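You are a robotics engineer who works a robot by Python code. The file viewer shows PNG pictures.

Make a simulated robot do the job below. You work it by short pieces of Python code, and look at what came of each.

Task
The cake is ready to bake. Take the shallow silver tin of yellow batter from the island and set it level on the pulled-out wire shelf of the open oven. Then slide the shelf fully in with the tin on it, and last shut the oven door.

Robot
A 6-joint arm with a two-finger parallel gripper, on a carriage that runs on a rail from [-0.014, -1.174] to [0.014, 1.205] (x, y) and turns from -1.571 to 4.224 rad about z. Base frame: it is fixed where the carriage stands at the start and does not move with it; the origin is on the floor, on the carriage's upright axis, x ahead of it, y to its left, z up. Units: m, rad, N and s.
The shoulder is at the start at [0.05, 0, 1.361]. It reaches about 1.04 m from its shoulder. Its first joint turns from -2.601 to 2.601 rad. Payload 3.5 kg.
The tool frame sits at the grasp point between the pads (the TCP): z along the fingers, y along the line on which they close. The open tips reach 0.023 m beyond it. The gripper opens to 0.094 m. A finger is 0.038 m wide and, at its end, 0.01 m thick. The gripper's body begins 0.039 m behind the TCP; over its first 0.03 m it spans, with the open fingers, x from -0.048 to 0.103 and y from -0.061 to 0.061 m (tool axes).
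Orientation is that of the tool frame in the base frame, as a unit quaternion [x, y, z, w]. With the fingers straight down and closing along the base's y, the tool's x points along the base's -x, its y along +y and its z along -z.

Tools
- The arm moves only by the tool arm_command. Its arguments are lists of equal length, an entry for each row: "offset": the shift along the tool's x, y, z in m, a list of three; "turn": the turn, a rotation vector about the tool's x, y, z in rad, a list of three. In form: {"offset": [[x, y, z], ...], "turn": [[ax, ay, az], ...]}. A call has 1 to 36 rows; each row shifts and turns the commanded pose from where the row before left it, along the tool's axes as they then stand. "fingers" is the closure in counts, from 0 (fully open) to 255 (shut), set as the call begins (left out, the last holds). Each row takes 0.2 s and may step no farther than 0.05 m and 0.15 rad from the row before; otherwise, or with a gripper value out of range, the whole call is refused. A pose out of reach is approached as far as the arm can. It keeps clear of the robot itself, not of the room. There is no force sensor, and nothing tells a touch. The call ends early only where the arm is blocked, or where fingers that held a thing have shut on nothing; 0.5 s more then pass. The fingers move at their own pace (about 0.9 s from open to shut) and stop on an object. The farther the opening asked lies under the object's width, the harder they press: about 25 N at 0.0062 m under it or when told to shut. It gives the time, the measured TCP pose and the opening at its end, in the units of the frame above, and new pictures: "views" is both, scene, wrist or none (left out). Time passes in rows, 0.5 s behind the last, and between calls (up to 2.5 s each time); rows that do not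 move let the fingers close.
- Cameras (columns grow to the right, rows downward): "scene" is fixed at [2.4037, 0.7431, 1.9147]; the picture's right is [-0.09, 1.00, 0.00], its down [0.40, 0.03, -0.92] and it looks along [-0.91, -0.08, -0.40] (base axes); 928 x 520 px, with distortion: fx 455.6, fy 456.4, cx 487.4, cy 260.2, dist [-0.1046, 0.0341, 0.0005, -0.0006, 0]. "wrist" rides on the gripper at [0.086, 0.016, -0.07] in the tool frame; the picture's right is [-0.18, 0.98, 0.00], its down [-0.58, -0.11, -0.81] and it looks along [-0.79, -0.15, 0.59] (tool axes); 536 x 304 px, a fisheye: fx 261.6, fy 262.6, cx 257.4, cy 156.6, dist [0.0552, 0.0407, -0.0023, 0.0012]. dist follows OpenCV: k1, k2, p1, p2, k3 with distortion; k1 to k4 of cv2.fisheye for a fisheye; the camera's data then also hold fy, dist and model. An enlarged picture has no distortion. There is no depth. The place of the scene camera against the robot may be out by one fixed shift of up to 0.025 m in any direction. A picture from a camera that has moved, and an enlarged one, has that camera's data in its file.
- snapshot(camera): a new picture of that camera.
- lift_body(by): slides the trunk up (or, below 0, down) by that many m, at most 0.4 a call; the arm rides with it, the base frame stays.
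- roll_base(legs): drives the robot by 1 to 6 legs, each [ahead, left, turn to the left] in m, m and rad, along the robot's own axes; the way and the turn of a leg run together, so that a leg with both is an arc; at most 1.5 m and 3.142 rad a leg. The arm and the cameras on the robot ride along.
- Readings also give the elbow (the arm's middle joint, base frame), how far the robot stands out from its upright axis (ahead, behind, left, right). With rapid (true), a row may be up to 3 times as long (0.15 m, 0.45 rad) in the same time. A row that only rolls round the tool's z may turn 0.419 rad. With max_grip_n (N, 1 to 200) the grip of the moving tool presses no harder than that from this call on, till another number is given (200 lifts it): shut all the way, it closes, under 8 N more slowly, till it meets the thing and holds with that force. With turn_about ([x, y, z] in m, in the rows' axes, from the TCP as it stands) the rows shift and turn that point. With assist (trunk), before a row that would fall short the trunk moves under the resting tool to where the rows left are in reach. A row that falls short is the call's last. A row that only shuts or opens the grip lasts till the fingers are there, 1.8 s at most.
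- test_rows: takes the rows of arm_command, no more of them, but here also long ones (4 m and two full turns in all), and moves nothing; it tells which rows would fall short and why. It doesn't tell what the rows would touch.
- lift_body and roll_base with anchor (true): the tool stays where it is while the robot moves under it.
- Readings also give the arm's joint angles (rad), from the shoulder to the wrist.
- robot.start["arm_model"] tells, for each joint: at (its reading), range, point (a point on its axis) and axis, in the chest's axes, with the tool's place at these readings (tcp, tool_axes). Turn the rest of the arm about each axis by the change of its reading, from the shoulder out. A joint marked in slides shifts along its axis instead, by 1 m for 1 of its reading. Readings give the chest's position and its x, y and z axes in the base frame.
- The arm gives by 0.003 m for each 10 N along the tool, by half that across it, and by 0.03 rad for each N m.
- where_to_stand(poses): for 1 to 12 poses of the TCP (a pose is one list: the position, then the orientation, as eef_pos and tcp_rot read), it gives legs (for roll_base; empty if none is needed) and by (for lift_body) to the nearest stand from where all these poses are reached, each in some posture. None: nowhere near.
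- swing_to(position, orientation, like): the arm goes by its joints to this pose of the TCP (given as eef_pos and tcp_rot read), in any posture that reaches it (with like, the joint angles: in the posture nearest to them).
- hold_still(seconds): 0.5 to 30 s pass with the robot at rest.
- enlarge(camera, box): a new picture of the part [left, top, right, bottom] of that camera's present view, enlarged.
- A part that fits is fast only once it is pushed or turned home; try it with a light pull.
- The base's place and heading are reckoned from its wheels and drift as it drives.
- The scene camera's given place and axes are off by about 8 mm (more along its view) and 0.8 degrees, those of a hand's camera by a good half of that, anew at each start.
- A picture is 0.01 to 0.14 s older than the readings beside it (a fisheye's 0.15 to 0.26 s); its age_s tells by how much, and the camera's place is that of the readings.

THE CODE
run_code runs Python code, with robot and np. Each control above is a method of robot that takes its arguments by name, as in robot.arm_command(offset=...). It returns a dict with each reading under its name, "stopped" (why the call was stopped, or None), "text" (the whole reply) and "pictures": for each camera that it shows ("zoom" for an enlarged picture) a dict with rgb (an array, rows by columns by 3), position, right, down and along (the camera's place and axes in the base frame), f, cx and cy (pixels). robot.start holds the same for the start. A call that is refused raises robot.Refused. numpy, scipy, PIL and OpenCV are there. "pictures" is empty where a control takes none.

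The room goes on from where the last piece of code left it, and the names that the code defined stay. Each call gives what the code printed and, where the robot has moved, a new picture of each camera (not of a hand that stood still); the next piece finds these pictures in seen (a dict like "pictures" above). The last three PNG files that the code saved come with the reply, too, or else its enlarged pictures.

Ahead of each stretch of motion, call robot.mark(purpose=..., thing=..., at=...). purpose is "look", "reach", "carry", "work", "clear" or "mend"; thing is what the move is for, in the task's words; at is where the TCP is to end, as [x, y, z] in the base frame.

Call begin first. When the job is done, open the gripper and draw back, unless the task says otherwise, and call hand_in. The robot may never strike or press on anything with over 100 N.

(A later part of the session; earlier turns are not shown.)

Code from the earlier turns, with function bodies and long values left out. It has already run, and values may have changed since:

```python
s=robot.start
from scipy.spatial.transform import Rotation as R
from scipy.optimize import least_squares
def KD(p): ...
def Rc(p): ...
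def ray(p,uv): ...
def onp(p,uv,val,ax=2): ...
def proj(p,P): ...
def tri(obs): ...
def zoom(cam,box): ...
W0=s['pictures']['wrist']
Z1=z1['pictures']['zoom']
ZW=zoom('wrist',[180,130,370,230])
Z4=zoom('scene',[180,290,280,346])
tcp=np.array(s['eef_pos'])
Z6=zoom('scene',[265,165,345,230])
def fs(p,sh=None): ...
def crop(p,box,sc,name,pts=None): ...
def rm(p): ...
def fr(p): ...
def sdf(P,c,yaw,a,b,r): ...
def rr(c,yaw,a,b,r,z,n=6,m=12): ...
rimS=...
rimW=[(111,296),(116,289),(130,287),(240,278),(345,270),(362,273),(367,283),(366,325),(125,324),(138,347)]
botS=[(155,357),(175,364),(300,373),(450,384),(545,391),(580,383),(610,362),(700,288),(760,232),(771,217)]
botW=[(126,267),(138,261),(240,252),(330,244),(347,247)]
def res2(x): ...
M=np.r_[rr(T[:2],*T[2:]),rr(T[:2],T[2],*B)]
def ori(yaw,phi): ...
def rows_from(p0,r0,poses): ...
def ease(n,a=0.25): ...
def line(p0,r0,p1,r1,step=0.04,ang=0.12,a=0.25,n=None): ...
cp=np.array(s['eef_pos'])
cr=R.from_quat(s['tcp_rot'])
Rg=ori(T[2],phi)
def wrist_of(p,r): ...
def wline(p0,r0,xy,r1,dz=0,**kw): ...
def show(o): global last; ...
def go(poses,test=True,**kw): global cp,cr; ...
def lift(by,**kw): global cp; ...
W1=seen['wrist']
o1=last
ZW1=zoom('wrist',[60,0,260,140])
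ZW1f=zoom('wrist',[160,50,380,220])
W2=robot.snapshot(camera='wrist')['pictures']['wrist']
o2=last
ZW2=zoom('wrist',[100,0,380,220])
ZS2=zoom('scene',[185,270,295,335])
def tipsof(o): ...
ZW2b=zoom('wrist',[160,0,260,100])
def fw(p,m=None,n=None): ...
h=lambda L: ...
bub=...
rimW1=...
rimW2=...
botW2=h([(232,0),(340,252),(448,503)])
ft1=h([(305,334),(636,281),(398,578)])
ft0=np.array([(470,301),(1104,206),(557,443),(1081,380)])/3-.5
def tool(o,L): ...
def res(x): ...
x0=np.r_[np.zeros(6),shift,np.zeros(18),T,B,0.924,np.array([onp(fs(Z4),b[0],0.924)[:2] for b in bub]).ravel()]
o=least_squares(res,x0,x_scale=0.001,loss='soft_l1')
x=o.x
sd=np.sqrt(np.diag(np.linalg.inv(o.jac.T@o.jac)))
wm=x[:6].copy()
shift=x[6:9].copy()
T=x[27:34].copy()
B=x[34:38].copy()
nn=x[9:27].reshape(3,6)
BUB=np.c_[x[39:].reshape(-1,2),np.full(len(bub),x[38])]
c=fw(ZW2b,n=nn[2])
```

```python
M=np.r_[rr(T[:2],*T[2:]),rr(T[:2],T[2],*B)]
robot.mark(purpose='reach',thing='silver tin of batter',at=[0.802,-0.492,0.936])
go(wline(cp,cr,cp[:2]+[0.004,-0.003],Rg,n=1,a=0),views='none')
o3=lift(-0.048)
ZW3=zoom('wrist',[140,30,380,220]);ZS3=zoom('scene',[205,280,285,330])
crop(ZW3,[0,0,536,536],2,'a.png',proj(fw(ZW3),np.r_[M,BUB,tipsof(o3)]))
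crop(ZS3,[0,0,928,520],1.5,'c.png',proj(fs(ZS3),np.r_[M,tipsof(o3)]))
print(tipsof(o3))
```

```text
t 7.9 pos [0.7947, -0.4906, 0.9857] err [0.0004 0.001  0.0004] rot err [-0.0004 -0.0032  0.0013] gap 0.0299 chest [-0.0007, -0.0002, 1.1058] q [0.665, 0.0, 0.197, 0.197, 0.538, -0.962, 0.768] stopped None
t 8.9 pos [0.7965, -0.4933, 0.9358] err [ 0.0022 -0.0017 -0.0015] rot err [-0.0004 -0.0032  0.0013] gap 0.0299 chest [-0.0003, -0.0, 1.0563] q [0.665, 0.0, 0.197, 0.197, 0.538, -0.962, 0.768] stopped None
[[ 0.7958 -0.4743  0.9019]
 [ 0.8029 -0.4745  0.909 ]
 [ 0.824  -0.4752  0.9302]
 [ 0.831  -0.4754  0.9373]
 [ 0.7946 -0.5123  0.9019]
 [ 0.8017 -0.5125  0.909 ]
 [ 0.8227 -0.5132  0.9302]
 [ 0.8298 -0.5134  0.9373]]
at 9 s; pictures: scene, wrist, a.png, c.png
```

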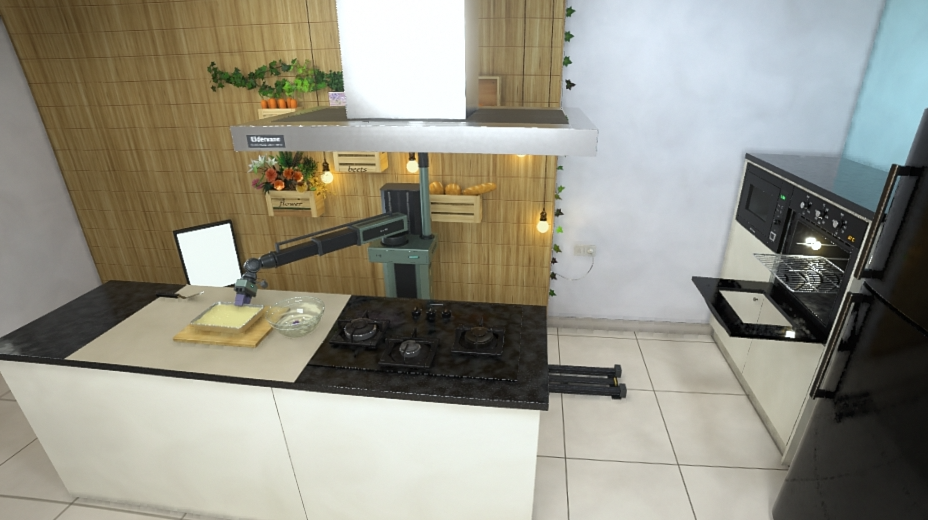

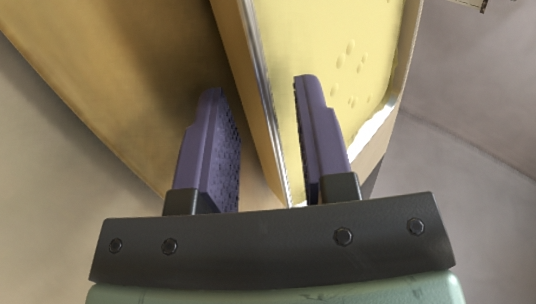

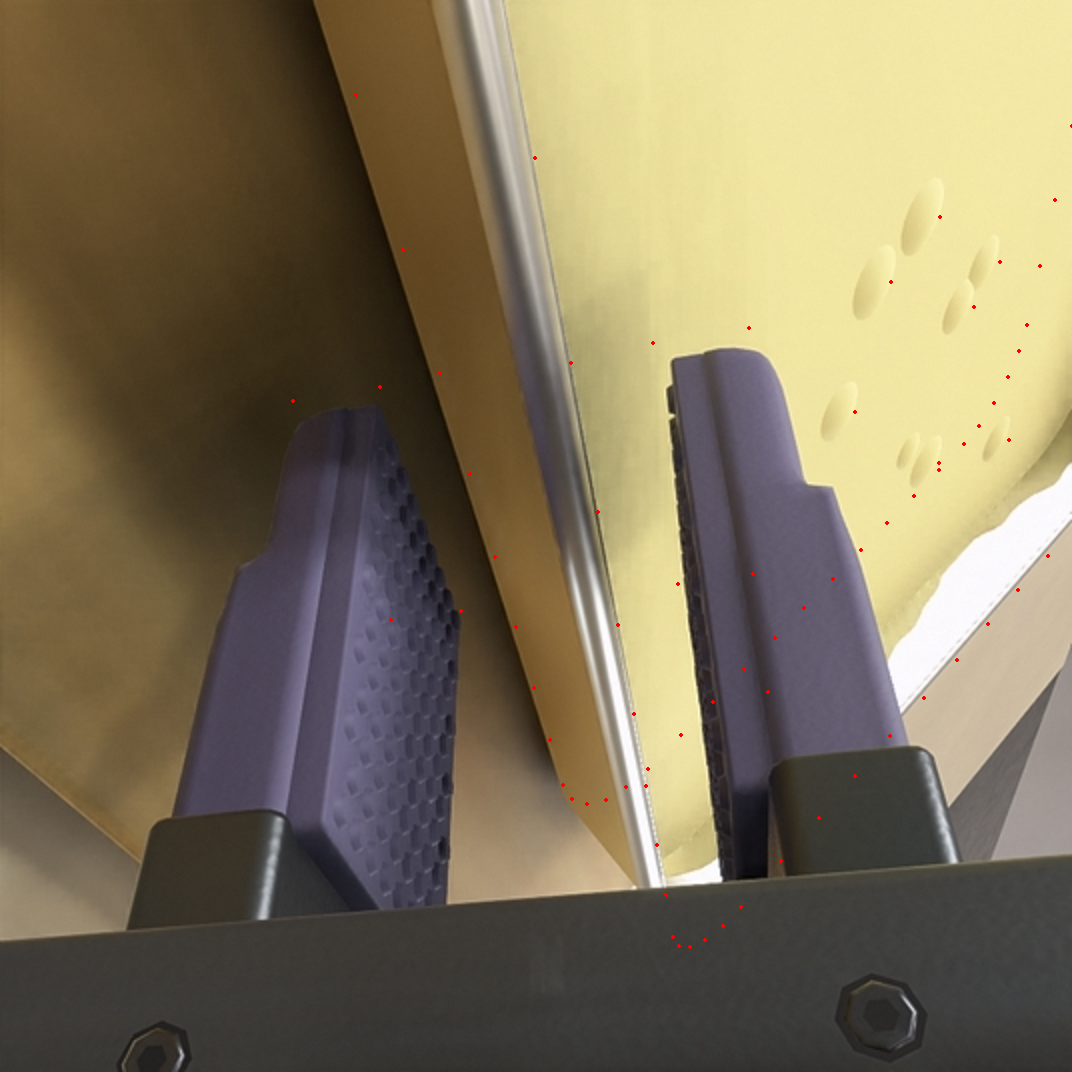

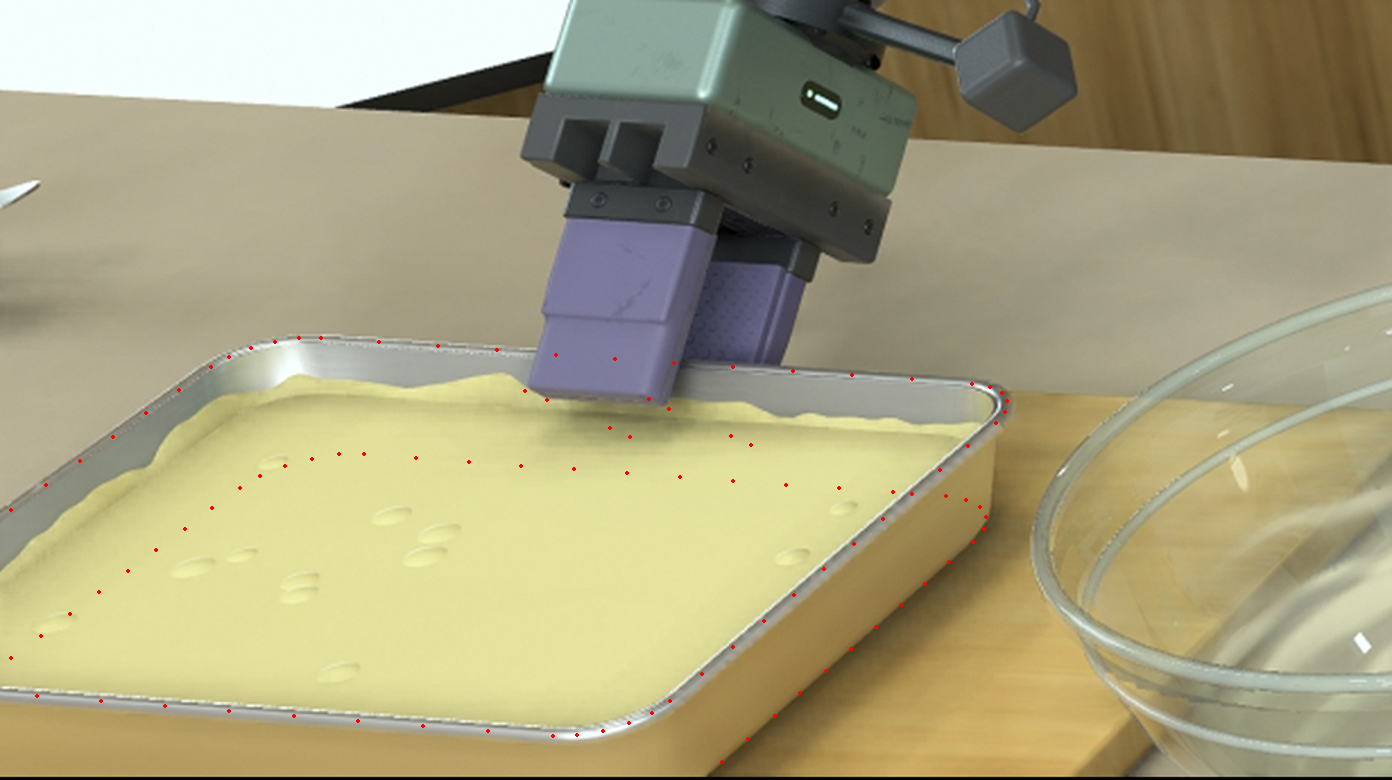

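```python
def intool(p,o):
    r=R.from_quat(o['tcp_rot']).inv();q=dict(p)
    for k_ in('right','down','along'): q[k_]=r.apply(p[k_])
    q['position']=r.apply(np.array(p['position'])-o['eef_pos']);return q
for p,o_ in[(W0,s),(ZW,s),(W1,o1),(ZW1f,o1),(o1['pictures']['wrist'],o1),(ZW2,o2),(W2,o2),(ZW3,o3),(seen['wrist'],o3)]:
    q=intool(p,o_);print(q['position'],q['along'],p['position'],p['age_s'])
ZW3b=zoom('wrist',[140,30,380,220]);print(ZW3b['position'])
crop(ZW3b,[0,0,536,536],2,'a.png',proj(fw(ZW3b),np.r_[M,BUB]))
```

```text
Traceback (most recent call last):
  File "code16", line 6, in <module>
    for p,o_ in[(W0,s),(ZW,s),(W1,o1),(ZW1f,o1),(o1['pictures']['wrist'],o1),(ZW2,o2),(W2,o2),(ZW3,o3),(seen['wrist'],o3)]:
                                                 ~~~~~~~~~~~~~~^^^^^^^^^
KeyError: 'wrist'
at 9 s; pictures: none, as the robot has not moved
```

```python
for p,o_ in[(W0,s),(ZW,s),(W1,o1),(ZW1f,o1),(ZW2,o2),(W2,o2),(ZW3,o3),(seen['wrist'],o3)]:
    q=intool(p,o_);print(q['position'],q['along'],p['position'],p['age_s'])
sn=robot.snapshot(camera='wrist');print([k for k in sn], sn['text'])
ZW3b=zoom('wrist',[140,30,380,220]);print(ZW3b['position'])
crop(ZW3b,[0,0,536,536],2,'a.png',proj(fw(ZW3b),np.r_[M,BUB]))
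```

```text
[ 0.0857  0.0149 -0.0686] [-0.7935 -0.1456  0.5909] [ 0.2576 -0.405   1.259 ] 0.2
[ 0.0857  0.0149 -0.0686] [-0.7935 -0.1456  0.5909] [ 0.2576 -0.405   1.259 ] 0.2
[ 0.0859  0.0157 -0.068 ] [-0.7918 -0.1469  0.5929] [ 0.7573 -0.4022  1.2999] 0.201
[ 0.0859  0.0157 -0.068 ] [-0.7918 -0.1469  0.5929] [ 0.7573 -0.4022  1.2999] 0.201
[ 0.0835  0.0173 -0.0698] [-0.7911 -0.1501  0.5932] [ 0.7566 -0.4036  1.0463] 0.183
[ 0.0835  0.0173 -0.0698] [-0.7911 -0.1501  0.5932] [ 0.7566 -0.4036  1.0463] 0.183
[ 0.0858  0.0167 -0.0703] [-0.7921 -0.1504  0.5916] [ 0.7612 -0.4063  0.9972] 0.197
[ 0.0858  0.0167 -0.0703] [-0.7921 -0.1504  0.5916] [ 0.7612 -0.4063  0.9972] 0.197
['stopped', 'text', 'taken', 'pictures'] taken
[ 0.7612 -0.4063  0.9972]
at 9 s; pictures: a.png
```

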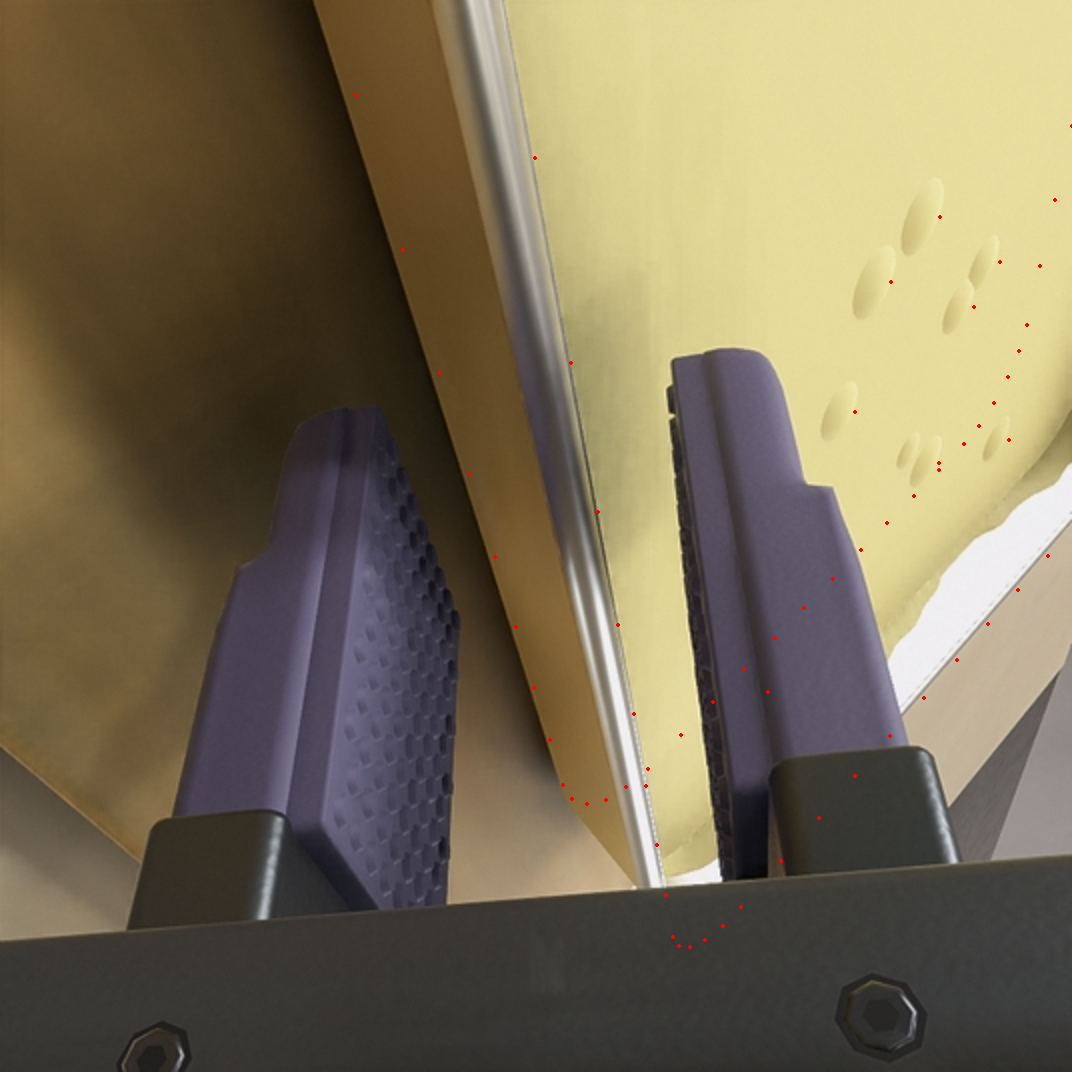

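```python
qs=[intool(p,o_) for p,o_ in[(W0,s),(W1,o1),(W2,o2),(ZW3,o3)]]
cpos0=np.mean([q['position'] for q in qs],0);crot0=R.from_matrix([Rc(q) for q in qs]).mean()
def cam(p,pos,rot,m=None):
    m=wm if m is None else m
    q=dict(p);C=(rot*crot0*R.from_rotvec(m[3:])).as_matrix();q['right'],q['down'],q['along']=C.T
    q['position']=np.array(pos)+rot.apply(cpos0+m[:3]);return q
def tpose(p,o):
    r1=R.from_quat(o['tcp_rot']);r2=R.from_matrix(Rc(p))*crot0.inv();r=R.concatenate([r1,r2]).mean()
    pos=(np.array(o['eef_pos'])+p['position']-r.apply(cpos0))/2
    return pos,r
def camo(p,o): return cam(p,*tpose(p,o))
views=[(ZW,s),(ZW1,o1),(ZW2,o2),(ZW3,o3)];tp=[tpose(*v) for v in views];print([t[0] for t in tp])
b3=[None,None,None,None,(996,439),(839,411),(874,282),(923,216),(926,461),(984,261),(958,308)]
rimW3=h([(468,0),(540,362),(598,625),(650,885),(905,707),(990,610),(1068,522)]);botW3=h([(313,0),(440,392),(556,760)])
I=R.identity();O=np.zeros(3)
def res(x):
    m=x[:6];sh=x[6:9];n=x[9:33].reshape(4,6).copy();t=x[33:40];b=x[40:44];zb=x[44];pb=np.c_[x[45:].reshape(-1,2),np.full(len(bub),zb)]
    ps=[(tp[i][0]+n[i,:3],R.from_rotvec(n[i,3:])*tp[i][1]) for i in range(4)]
    cams=[fs(Z4,sh)]+[cam(views[i][0],*ps[i],m) for i in range(4)];r=[]
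    for P,ob,e in zip(pb,bub,b3):
        for i,(c,u) in enumerate(zip(cams,ob+(e,))):
            if u is not None: r+=list((proj(c,P)[0]-(h(u) if i>1 else np.array(u)))/(1.5 if i==0 else .8))
    for c,L in zip(cams,[rimS,rimW,rimW1,rimW2,rimW3]): r+=list(sdf(np.array([onp(c,u,t[6]) for u in L]),t[:2],*t[2:6])/0.0009)
    for c,L in zip([cams[0],cams[1],cams[3],cams[4]],[botS,botW,botW2,botW3]): r+=list(sdf(np.array([onp(c,u,b[3]) for u in L]),t[:2],t[2],*b[:3])/0.001)
    g=0.0299/2+.0004;r+=list((proj(cam(ZW1f,O,I,m),[[.0187,-g,.0227],[.0187,g,.0227],[-.0187,-g,.0227]])-ft1).ravel()/2.)
    g=.047+.0004;r+=list((proj(cam(W0,O,I,m),[[.0187,-g,.0227],[.0187,g,.0227],[-.0187,-g,.0227],[-.0187,g,.0227]])-ft0).ravel()/1.)
    ob=[(260+208/4,300+589/4),(260+778/4,300+609/4),(260+321/4,300+515/4)]
    r+=list(((proj(fs(Z6,sh),ps[0][0]+[[.019,-.047,-.023],[.019,.047,-.023],[-.019,-.047,-.023]])-np.array(ob)+.5)/2).ravel())
    r+=list((proj(fs(ZS2,sh),ps[2][0]+ps[2][1].apply([[-.0187,-.0153,.0227],[.0187,-.0153,.0227]]))-h([(917,434),(1043,442)])).ravel()/2)
    r+=list((sh-shift)/0.008)+list(m[:3]/0.004)+list(m[3:]/0.008)+list((n[:,:3]/0.0007).ravel())+list((n[:,3:]/0.003).ravel())
    r+=list((ps[2][1]*ps[3][1].inv()).as_rotvec()/0.001)
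    return np.array(r)
x0=np.r_[np.zeros(6),shift,np.zeros(24),T,B,0.922,BUB[:,:2].ravel()]
o=least_squares(res,x0,x_scale=0.001,loss='soft_l1');x=o.x
print('rms',o.fun.std(),'mount',x[:6],'shift',x[6:9]);nn=x[9:33].reshape(4,6);print(nn);print('T',x[33:40],'B',x[40:44],'batter',x[44])
wm=x[:6].copy();shift=x[6:9].copy();T=x[33:40].copy();B=x[40:44].copy();BUB=np.c_[x[45:].reshape(-1,2),np.full(len(bub),x[44])]
M=np.r_[rr(T[:2],*T[2:]),rr(T[:2],T[2],*B)]
p3=tp[3][0]+nn[3,:3];r3=R.from_rotvec(nn[3,3:])*tp[3][1]
ex=np.array([np.cos(T[2]),np.sin(T[2]),0]);ey=np.array([-ex[1],ex[0],0])
rim=np.r_[T[:2],T[6]]-ex*T[3];bot=np.r_[T[:2],B[3]]-ex*B[0]
print('tcp',p3,'rim',rim,'rim in tool',r3.inv().apply(rim-p3),'bottom in tool',r3.inv().apply(bot-p3),'rim dir in tool',r3.inv().apply(ey))
crop(ZW3,[0,0,536,536],2,'a.png',proj(cam(ZW3,p3,r3),np.r_[M,BUB,p3+r3.apply([[sx*.019,y,.023] for sx in(1,-1) for y in(-.025,-.015,.015,.025)])]))
```

```text
[array([ 0.343 , -0.4206,  1.19  ]), array([ 0.7915, -0.4889,  1.2399]), array([ 0.7913, -0.4891,  0.9854]), array([ 0.7963, -0.493 ,  0.9364])]
rms 0.8156497062278774 mount [ 0.0001 -0.0033  0.001   0.0088 -0.0006 -0.0001] shift [ 0.0202  0.0101 -0.0029]
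[[ 0.0005 -0.     -0.0003  0.0005 -0.0025  0.0004]
 [-0.0038  0.0004  0.0003  0.0001  0.0058  0.0096]
 [-0.     -0.0002 -0.0016  0.0015 -0.0016 -0.001 ]
 [ 0.0003 -0.0001  0.0017  0.0018 -0.0012  0.0001]]
T [ 0.9014 -0.496  -0.0339  0.0944  0.1217  0.0204  0.9337] B [0.0857 0.1135 0.0213 0.8995] batter 0.9201379477689322
tcp [ 0.7966 -0.4931  0.9381] rim [ 0.8071 -0.4928  0.9337] rim in tool [0.0007 0.0043 0.0106] bottom in tool [ 0.0006 -0.0139  0.0408] rim dir in tool [ 1.     -0.0012  0.002 ]
at 9 s; pictures: a.png
```

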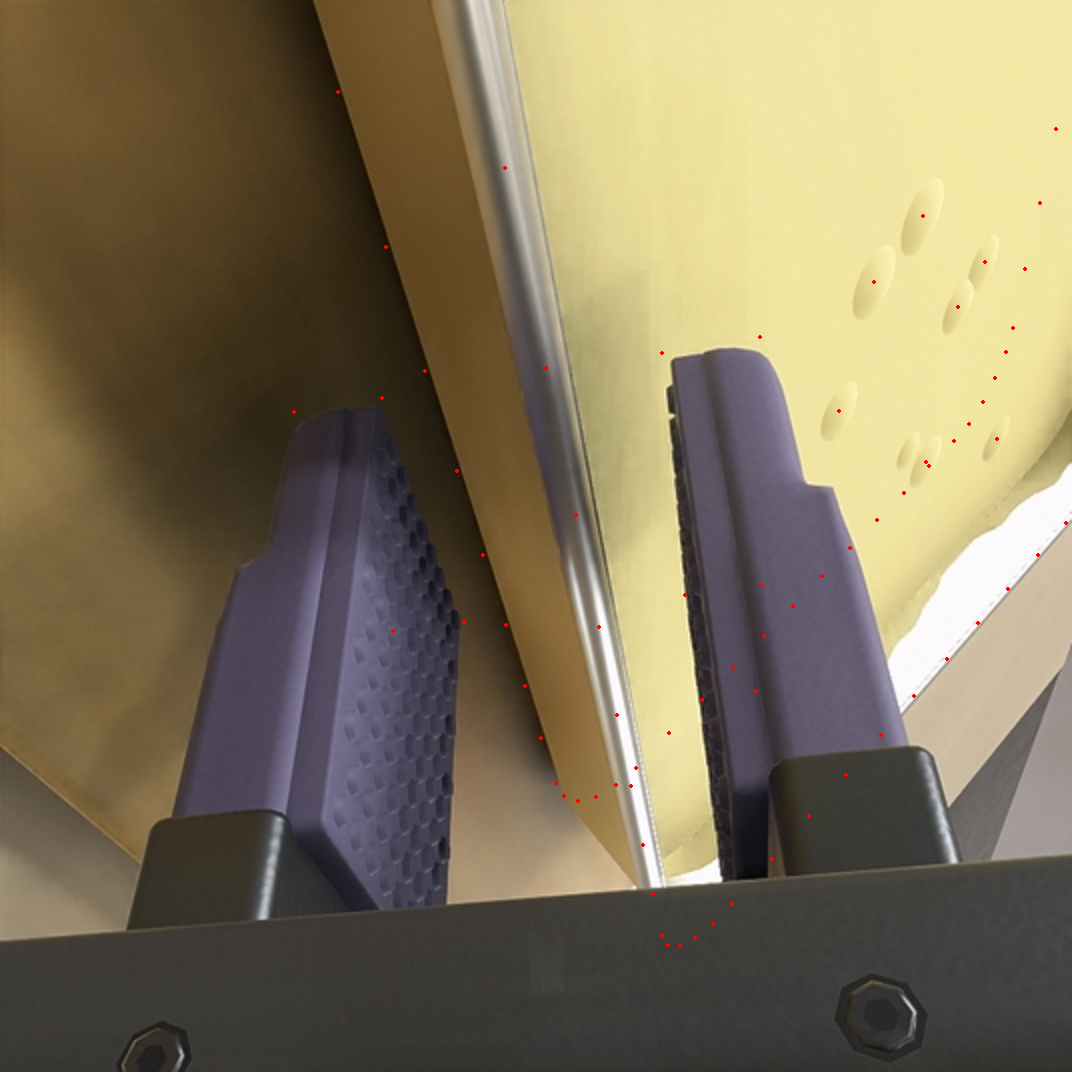

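```python
o4=robot.hold_still(seconds=0.5);show(o4)
ZW4=zoom('wrist',[140,30,380,220]);print(ZW4['position'])
crop(ZW4,[0,0,536,536],2,'a.png',proj(cam(ZW4,p3,r3),np.r_[M,BUB]))
```

```text
t 9.4 pos [0.7954, -0.4923, 0.9371] err [ 0.0011 -0.0007 -0.0002] rot err [-0.0004 -0.0032  0.0013] gap 0.0299 chest [0.0003, 0.0004, 1.0573] q [0.665, 0.0, 0.197, 0.197, 0.538, -0.962, 0.768] stopped None
[ 0.7598 -0.4065  0.9977]
at 9 s; pictures: scene, wrist, a.png
```

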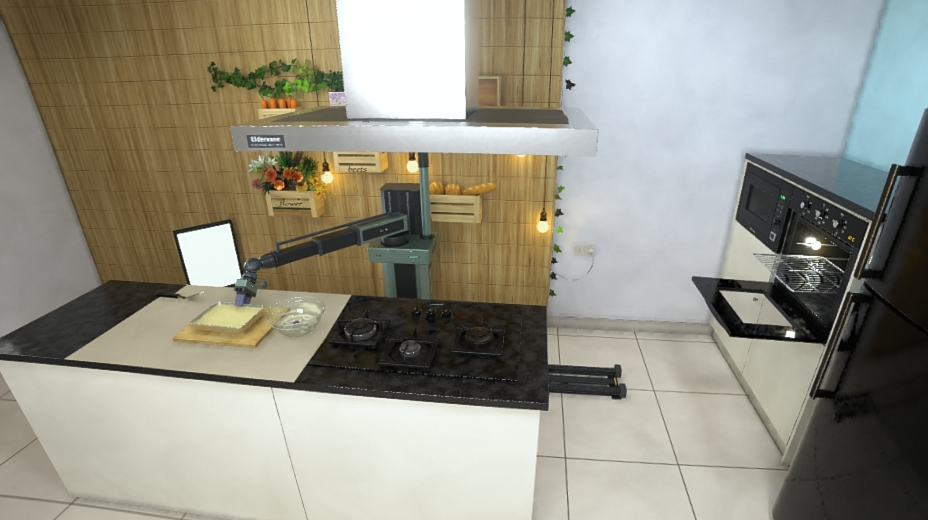

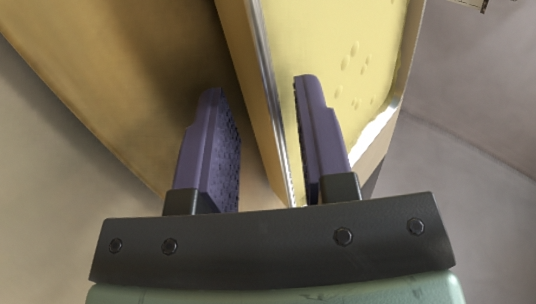

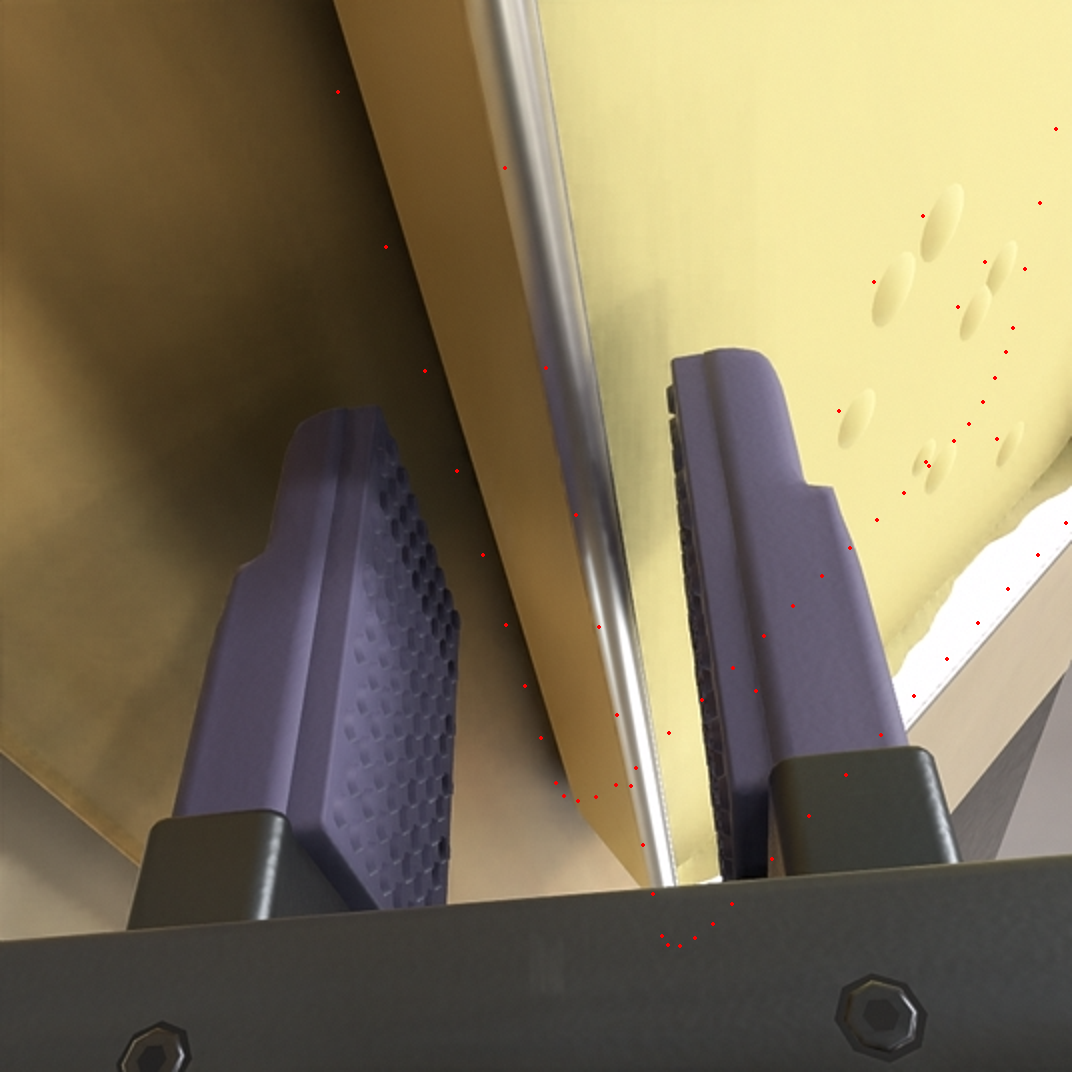

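```python
views=[(ZW,s),(ZW1,o1),(ZW2,o2),(ZW4,o4)];tp=[tpose(*v) for v in views];tp[3]=((tp[3][0]+tpose(ZW3,o3)[0])/2,tp[3][1])
b3=[None,None,None,None,(1010,444),(856,419),(894,289),(942,222),(940,468),(1002,267),(975,314)]
rimW3=h([(501,0),(566,362),(618,625),(662,885),(915,720),(995,624),(1068,541)]);botW3=h([(333,0),(453,392),(566,770)])
pw=np.ones((4,6));pw[1]=0.15
def res(x):
    m=x[:6];sh=x[6:9];n=x[9:33].reshape(4,6).copy();t=x[33:40];b=x[40:44];zb=x[44];pb=np.c_[x[45:].reshape(-1,2),np.full(len(bub),zb)]
    ps=[(tp[i][0]+n[i,:3],R.from_rotvec(n[i,3:])*tp[i][1]) for i in range(4)]
    cams=[fs(Z4,sh)]+[cam(views[i][0],*ps[i],m) for i in range(4)];r=[]
    for P,ob,e in zip(pb,bub,b3):
        for i,(c,u) in enumerate(zip(cams,ob+(e,))):
            if u is not None: r+=list((proj(c,P)[0]-(h(u) if i>1 else np.array(u)))/(1.5 if i==0 else .8))
    for c,L in zip(cams,[rimS,rimW,rimW1,rimW2,rimW3]): r+=list(sdf(np.array([onp(c,u,t[6]) for u in L]),t[:2],*t[2:6])/0.0009)
    for c,L in zip([cams[0],cams[1],cams[3],cams[4]],[botS,botW,botW2,botW3]): r+=list(sdf(np.array([onp(c,u,b[3]) for u in L]),t[:2],t[2],*b[:3])/0.001)
    g=0.0299/2+.0004;r+=list((proj(cam(ZW1f,O,I,m),[[.0187,-g,.0227],[.0187,g,.0227],[-.0187,-g,.0227]])-ft1).ravel()/2.)
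    g=.047+.0004;r+=list((proj(cam(W0,O,I,m),[[.0187,-g,.0227],[.0187,g,.0227],[-.0187,-g,.0227],[-.0187,g,.0227]])-ft0).ravel()/1.)
    ob=[(260+208/4,300+589/4),(260+778/4,300+609/4),(260+321/4,300+515/4)]
    r+=list(((proj(fs(Z6,sh),ps[0][0]+[[.019,-.047,-.023],[.019,.047,-.023],[-.019,-.047,-.023]])-np.array(ob)+.5)/2).ravel())
    r+=list((proj(fs(ZS2,sh),ps[2][0]+ps[2][1].apply([[-.0187,-.0153,.0227],[.0187,-.0153,.0227]]))-h([(917,434),(1043,442)])).ravel()/2)
    r+=list((sh-[0.0169,0.009,-0.0027])/0.008)+list(m[:3]/0.004)+list(m[3:]/0.008)+list(((n*pw)[:,:3]/0.0007).ravel())+list(((n*pw)[:,3:]/0.003).ravel())
    r+=list((ps[2][1]*ps[3][1].inv()).as_rotvec()/0.001)
    return np.array(r)
x0=np.r_[np.zeros(6),shift,np.zeros(24),T,B,0.922,BUB[:,:2].ravel()]
o=least_squares(res,x0,x_scale=0.001,loss='soft_l1');x=o.x
print('rms',o.fun.std(),'mount',x[:6],'shift',x[6:9]);nn=x[9:33].reshape(4,6);print(nn);print('T',x[33:40],'B',x[40:44],'batter',x[44])
wm=x[:6].copy();shift=x[6:9].copy();T=x[33:40].copy();B=x[40:44].copy();BUB=np.c_[x[45:].reshape(-1,2),np.full(len(bub),x[44])]
M=np.r_[rr(T[:2],*T[2:]),rr(T[:2],T[2],*B)]
p3=tp[3][0]+nn[3,:3];r3=R.from_rotvec(nn[3,3:])*tp[3][1]
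ex=np.array([np.cos(T[2]),np.sin(T[2]),0]);ey=np.array([-ex[1],ex[0],0])
rim=np.r_[T[:2],T[6]]-ex*T[3];bot=np.r_[T[:2],B[3]]-ex*B[0]
print('tcp',p3,'rim',rim,'rim in tool',r3.inv().apply(rim-p3),'bottom in tool',r3.inv().apply(bot-p3),'rim dir in tool',r3.inv().apply(ey))
for dx in(0,.002,.004,.006):
  for dz in(0,-0.001):
    p=p3+ex*dx+[0,0,dz]
    A=r3.inv().apply(rim+ex*.0025+[0,0,.0014]-p);w0=r3.inv().apply(rim+ex*.001-p);w1=r3.inv().apply(bot-p)
    yB=w0[1]+(w1[1]-w0[1])*(.023-w0[2])/(w1[2]-w0[2]);g0=A[1]-yB
    print(dx,dz,'A',A[1:],'yB',round(yB,4),'g0',round(g0,4),'inner tip over batter',round((p+r3.apply([0,g0/2,.023]))[2]-BUB[0,2]+.0007,4))
```

```text
rms 0.640728410308096 mount [ 0.0001 -0.0036  0.0016  0.0067  0.0009  0.0026] shift [ 0.0162  0.0077 -0.0031]
[[ 0.0003 -0.0002  0.0002 -0.0011 -0.002   0.0009]
 [-0.0056  0.0022  0.0021 -0.0031  0.0062  0.014 ]
 [-0.0006 -0.     -0.0001  0.0018 -0.0009  0.0005]
 [ 0.0002  0.0001 -0.0001  0.0021 -0.0013  0.0005]]
T [ 0.9006 -0.4958 -0.0334  0.0943  0.1215  0.0207  0.9356] B [0.0855 0.1133 0.0213 0.9014] batter 0.9220467380780264
tcp [ 0.7959 -0.4927  0.9367] rim [ 0.8063 -0.4926  0.9356] rim in tool [0.0003 0.0066 0.0082] bottom in tool [ 0.0002 -0.0115  0.0385] rim dir in tool [ 1.     -0.0008  0.0029]
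0 0 A [0.0093 0.0089] yB -0.0017 g0 0.011 inner tip over batter 0.003
0 -0.001 A [0.01   0.0082] yB -0.0014 g0 0.0115 inner tip over batter 0.0022
0.002 0 A [0.0079 0.0075] yB -0.004 g0 0.0119 inner tip over batter 0.0033
0.002 -0.001 A [0.0086 0.0068] yB -0.0037 g0 0.0124 inner tip over batter 0.0025
0.004 0 A [0.0065 0.0061] yB -0.0063 g0 0.0128 inner tip over batter 0.0037
0.004 -0.001 A [0.0072 0.0054] yB -0.006 g0 0.0133 inner tip over batter 0.0028
0.006 0 A [0.0051 0.0047] yB -0.0086 g0 0.0137 inner tip over batter 0.004
0.006 -0.001 A [0.0058 0.004 ] yB -0.0083 g0 0.0142 inner tip over batter 0.0031
at 9 s; pictures: none, as the robot has not moved
```

```python
Rg=ori(T[2],np.radians(50))
go(wline(cp,cr,cp[:2]+ex[:2]*0.002,Rg,n=2,a=0),fingers=191,views='none')
lift(-0.0145)
o5=robot.hold_still(seconds=0.5);show(o5)
ZW5=zoom('wrist',[140,30,380,220])
p5,r5=tpose(ZW5,o5)
crop(ZW5,[0,0,536,536],2,'a.png',proj(cam(ZW5,p5,r5),np.r_[M,BUB]))
```

```text
t 10.3 pos [0.7965, -0.4917, 0.947] err [ 0.0002 -0.     -0.0013] rot err [0.0074 0.0041 0.0009] gap 0.0237 chest [0.0006, -0.0008, 1.0587] q [0.672, 0.0, 0.194, 0.194, 0.618, -0.915, 0.717] stopped None
t 11.2 pos [0.7962, -0.4931, 0.933] err [-0.0001 -0.0014 -0.0008] rot err [ 0.0067  0.0022 -0.001 ] gap 0.0237 chest [0.0001, -0.0, 1.0434] q [0.672, 0.0, 0.194, 0.194, 0.62, -0.913, 0.717] stopped None
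t 11.7 pos [0.7962, -0.4931, 0.933] err [-0.0001 -0.0014 -0.0008] rot err [ 0.0067  0.0022 -0.001 ] gap 0.0237 chest [0.0001, -0.0, 1.0434] q [0.672, 0.0, 0.194, 0.194, 0.62, -0.913, 0.717] stopped None
at 12 s; pictures: scene, wrist, a.png
```

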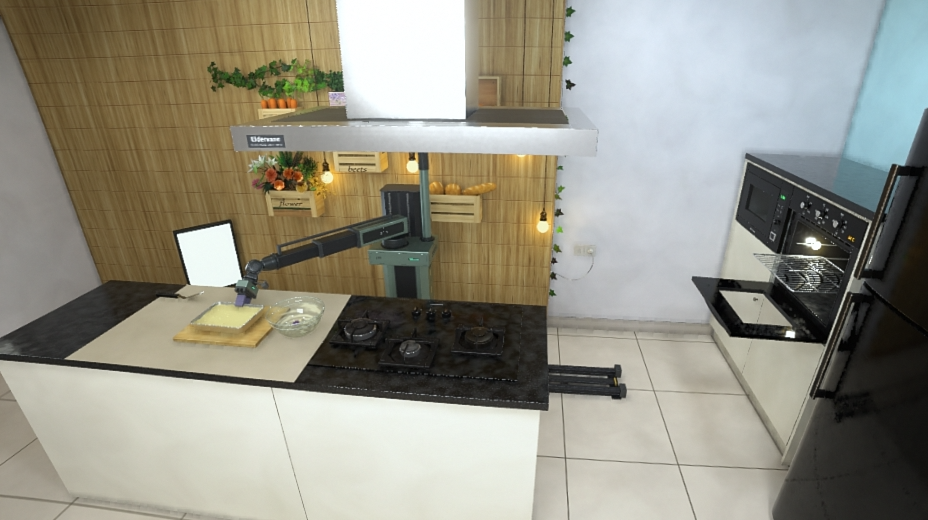

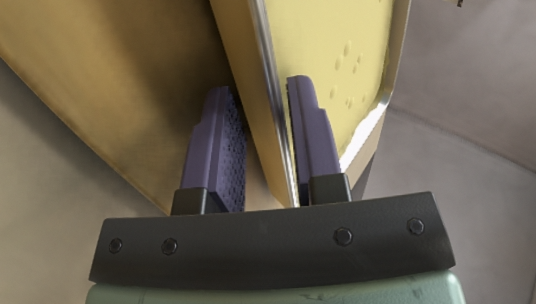

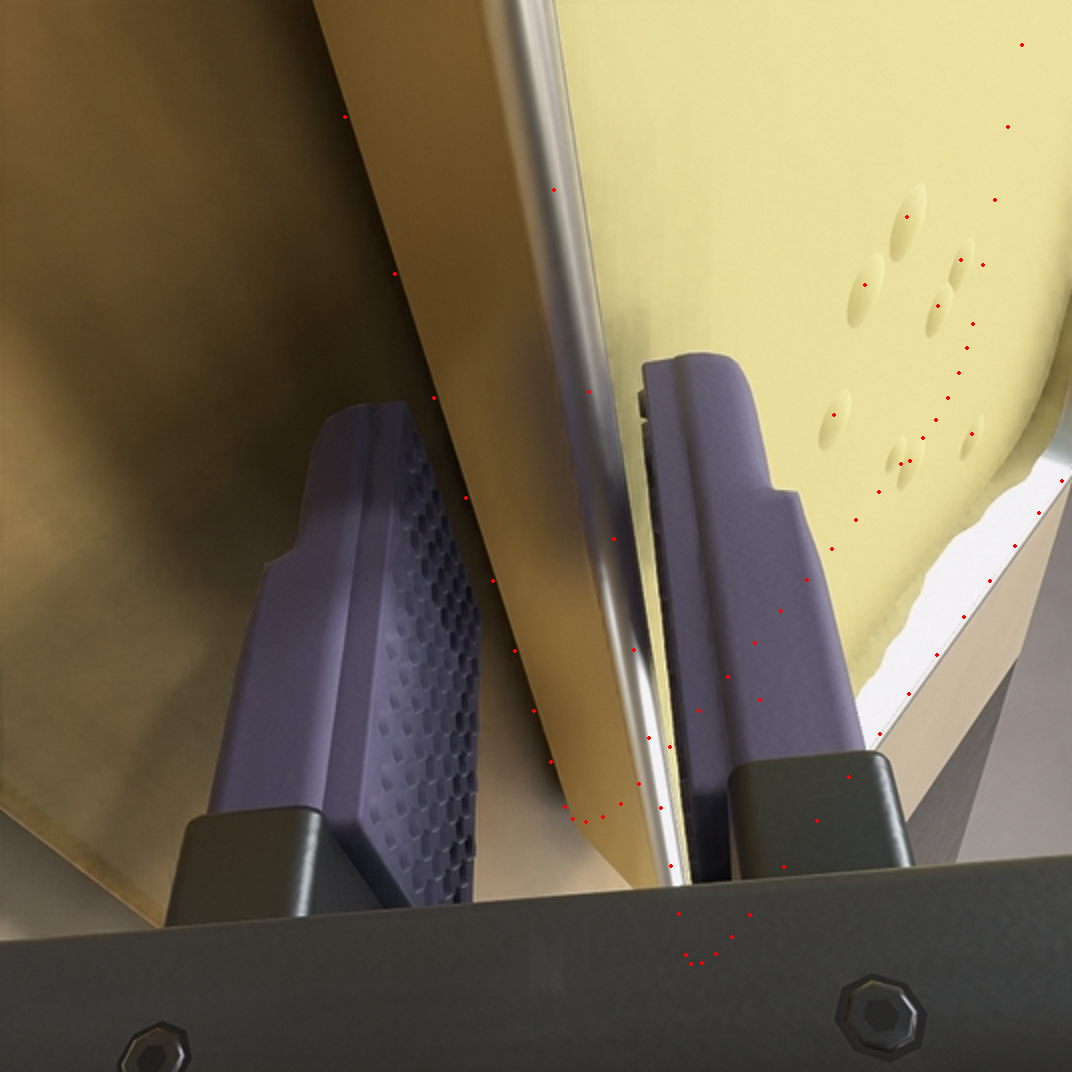

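```python
P=wline(cp,cr,cp[:2]+ex[:2]*0.0045,Rg,n=1,a=0)
o6=go(P+[P[-1]]*5,fingers=232,max_grip_n=6,views='none')
ZW6=zoom('wrist',[140,30,380,220]);ZS6=zoom('scene',[185,280,285,340])
p6,r6=tpose(ZW6,o6)
crop(ZW6,[0,0,536,536],2,'a.png',proj(cam(ZW6,p6,r6),np.r_[M,BUB]))
crop(ZS6,[0,0,928,520],1.5,'c.png',proj(fs(ZS6),np.r_[M,tipsof(o6)]))
```

```text
t 13.0 pos [0.8, -0.4932, 0.933] err [-0.0008 -0.0014 -0.0008] rot err [-0.0021  0.0011  0.0012] gap 0.017 chest [-0.0002, 0.0002, 1.0435] q [0.668, 0.0, 0.195, 0.195, 0.616, -0.908, 0.714] stopped None
at 13 s; pictures: scene, wrist, a.png, c.png
```

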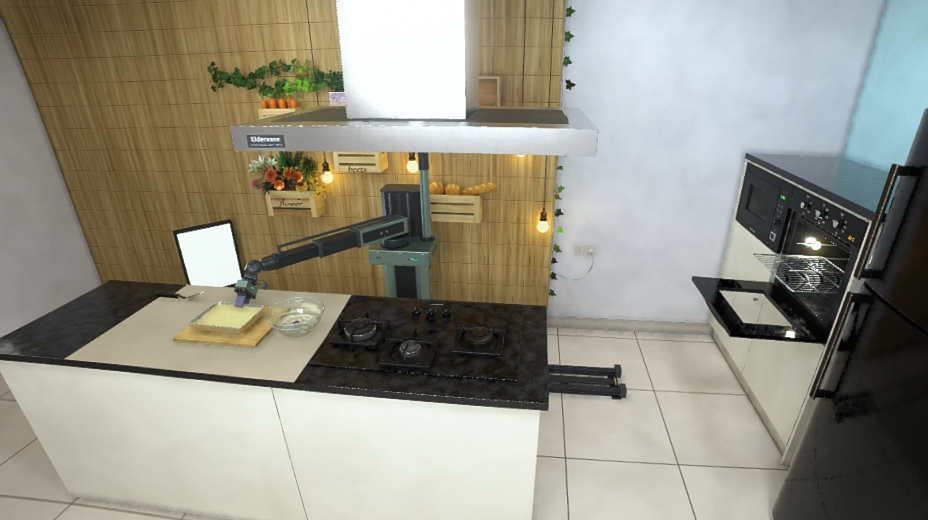

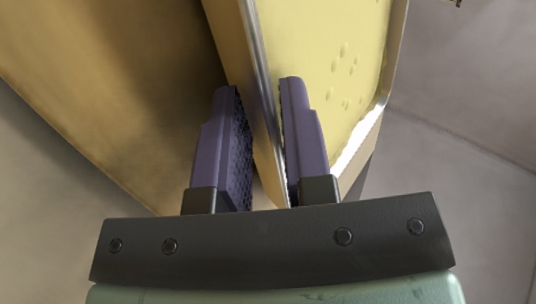

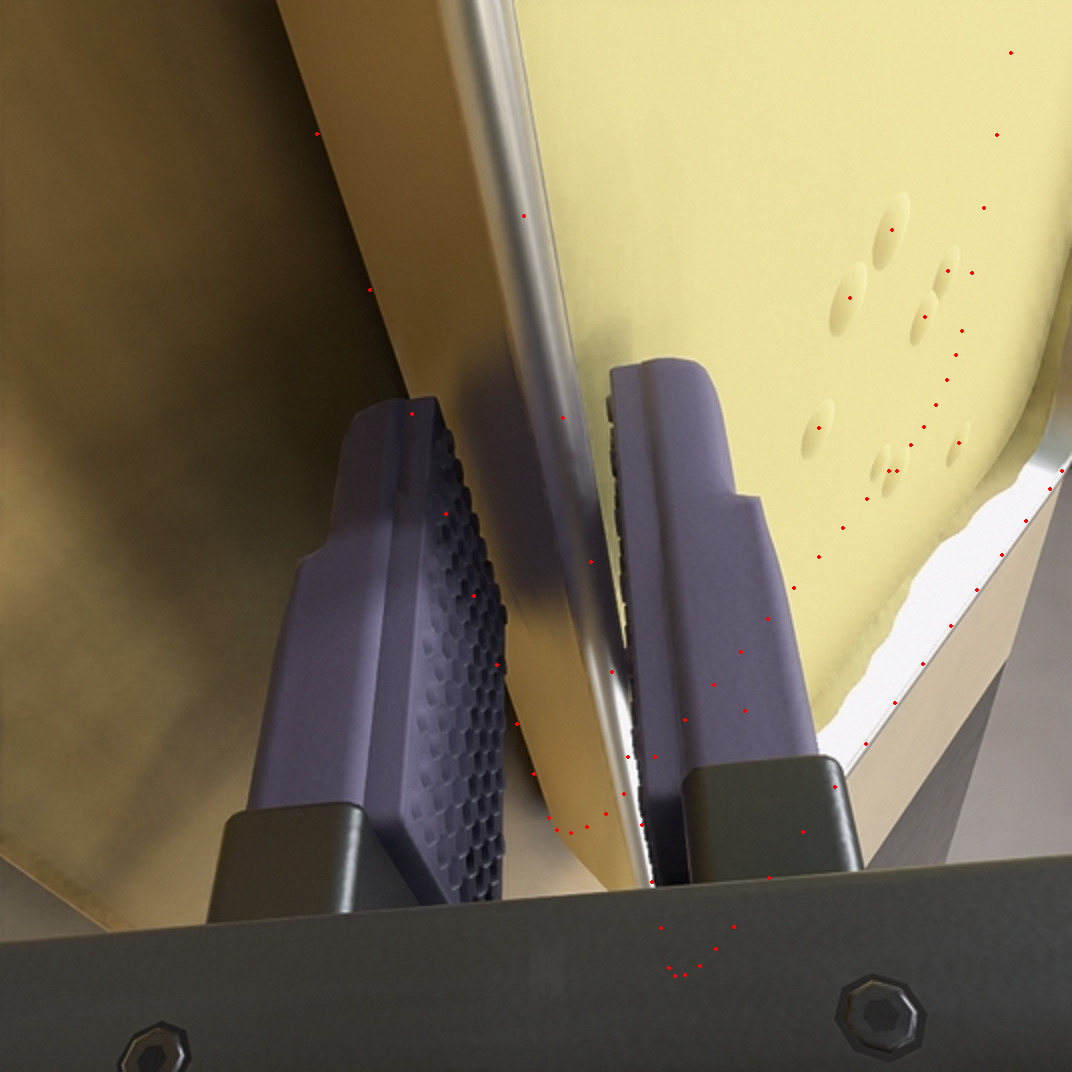

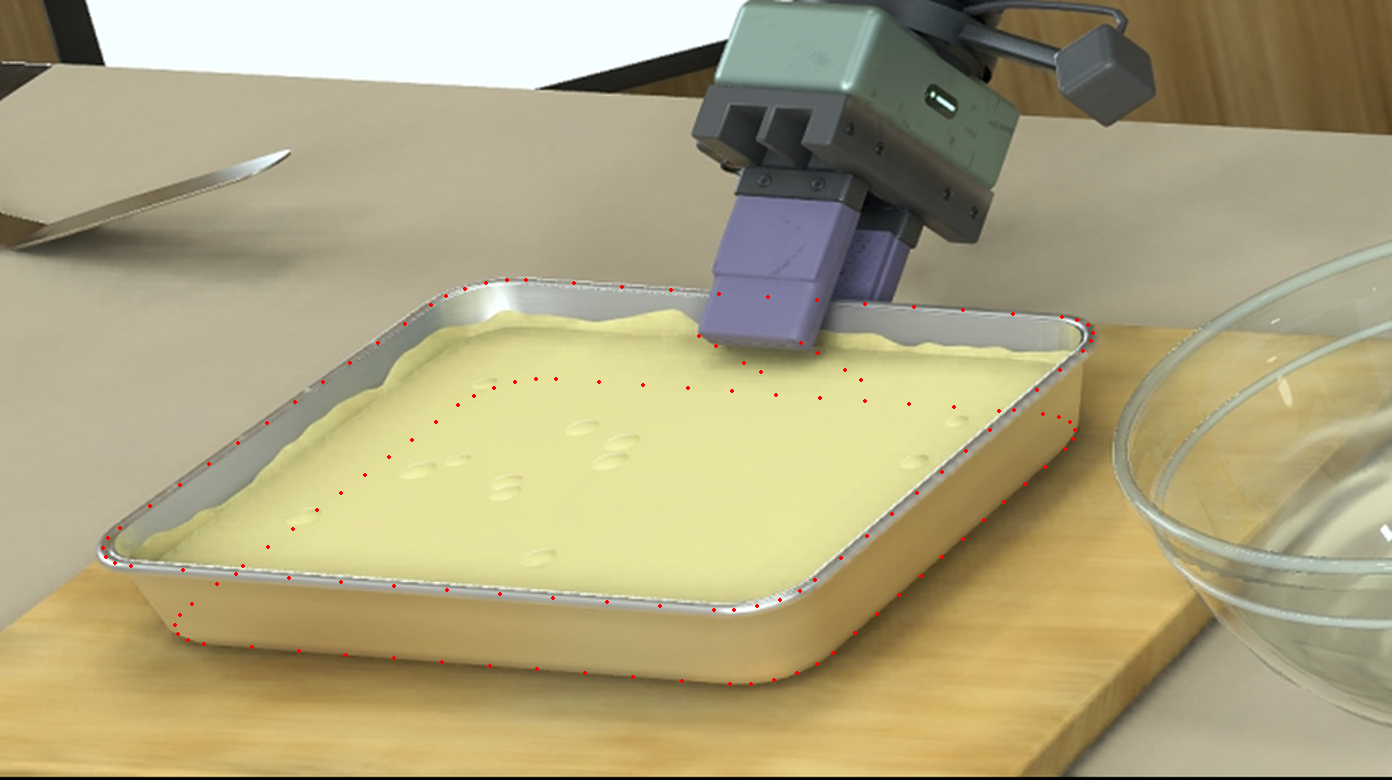

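```python
o7=go([(cp,cr)]*3,fingers=223,max_grip_n=200,views='none')
ZW7=zoom('wrist',[140,30,380,220]);ZS7=zoom('scene',[185,280,285,340])
p7,r7=tpose(ZW7,o7)
crop(ZW7,[0,0,536,536],2,'a.png',proj(cam(ZW7,p6,r6),np.r_[M,BUB]))
crop(ZS7,[0,0,928,520],1.5,'c.png',proj(fs(ZS7),np.r_[M,tipsof(o7)]))
```

```text
t 14.0 pos [0.8001, -0.4932, 0.9331] err [-0.0007 -0.0014 -0.0007] rot err [-0.0001  0.0042  0.0037] gap 0.0169 chest [0.0003, 0.0007, 1.0429] q [0.668, 0.0, 0.195, 0.195, 0.613, -0.911, 0.717] stopped None
at 14 s; pictures: scene, wrist, a.png, c.png
```

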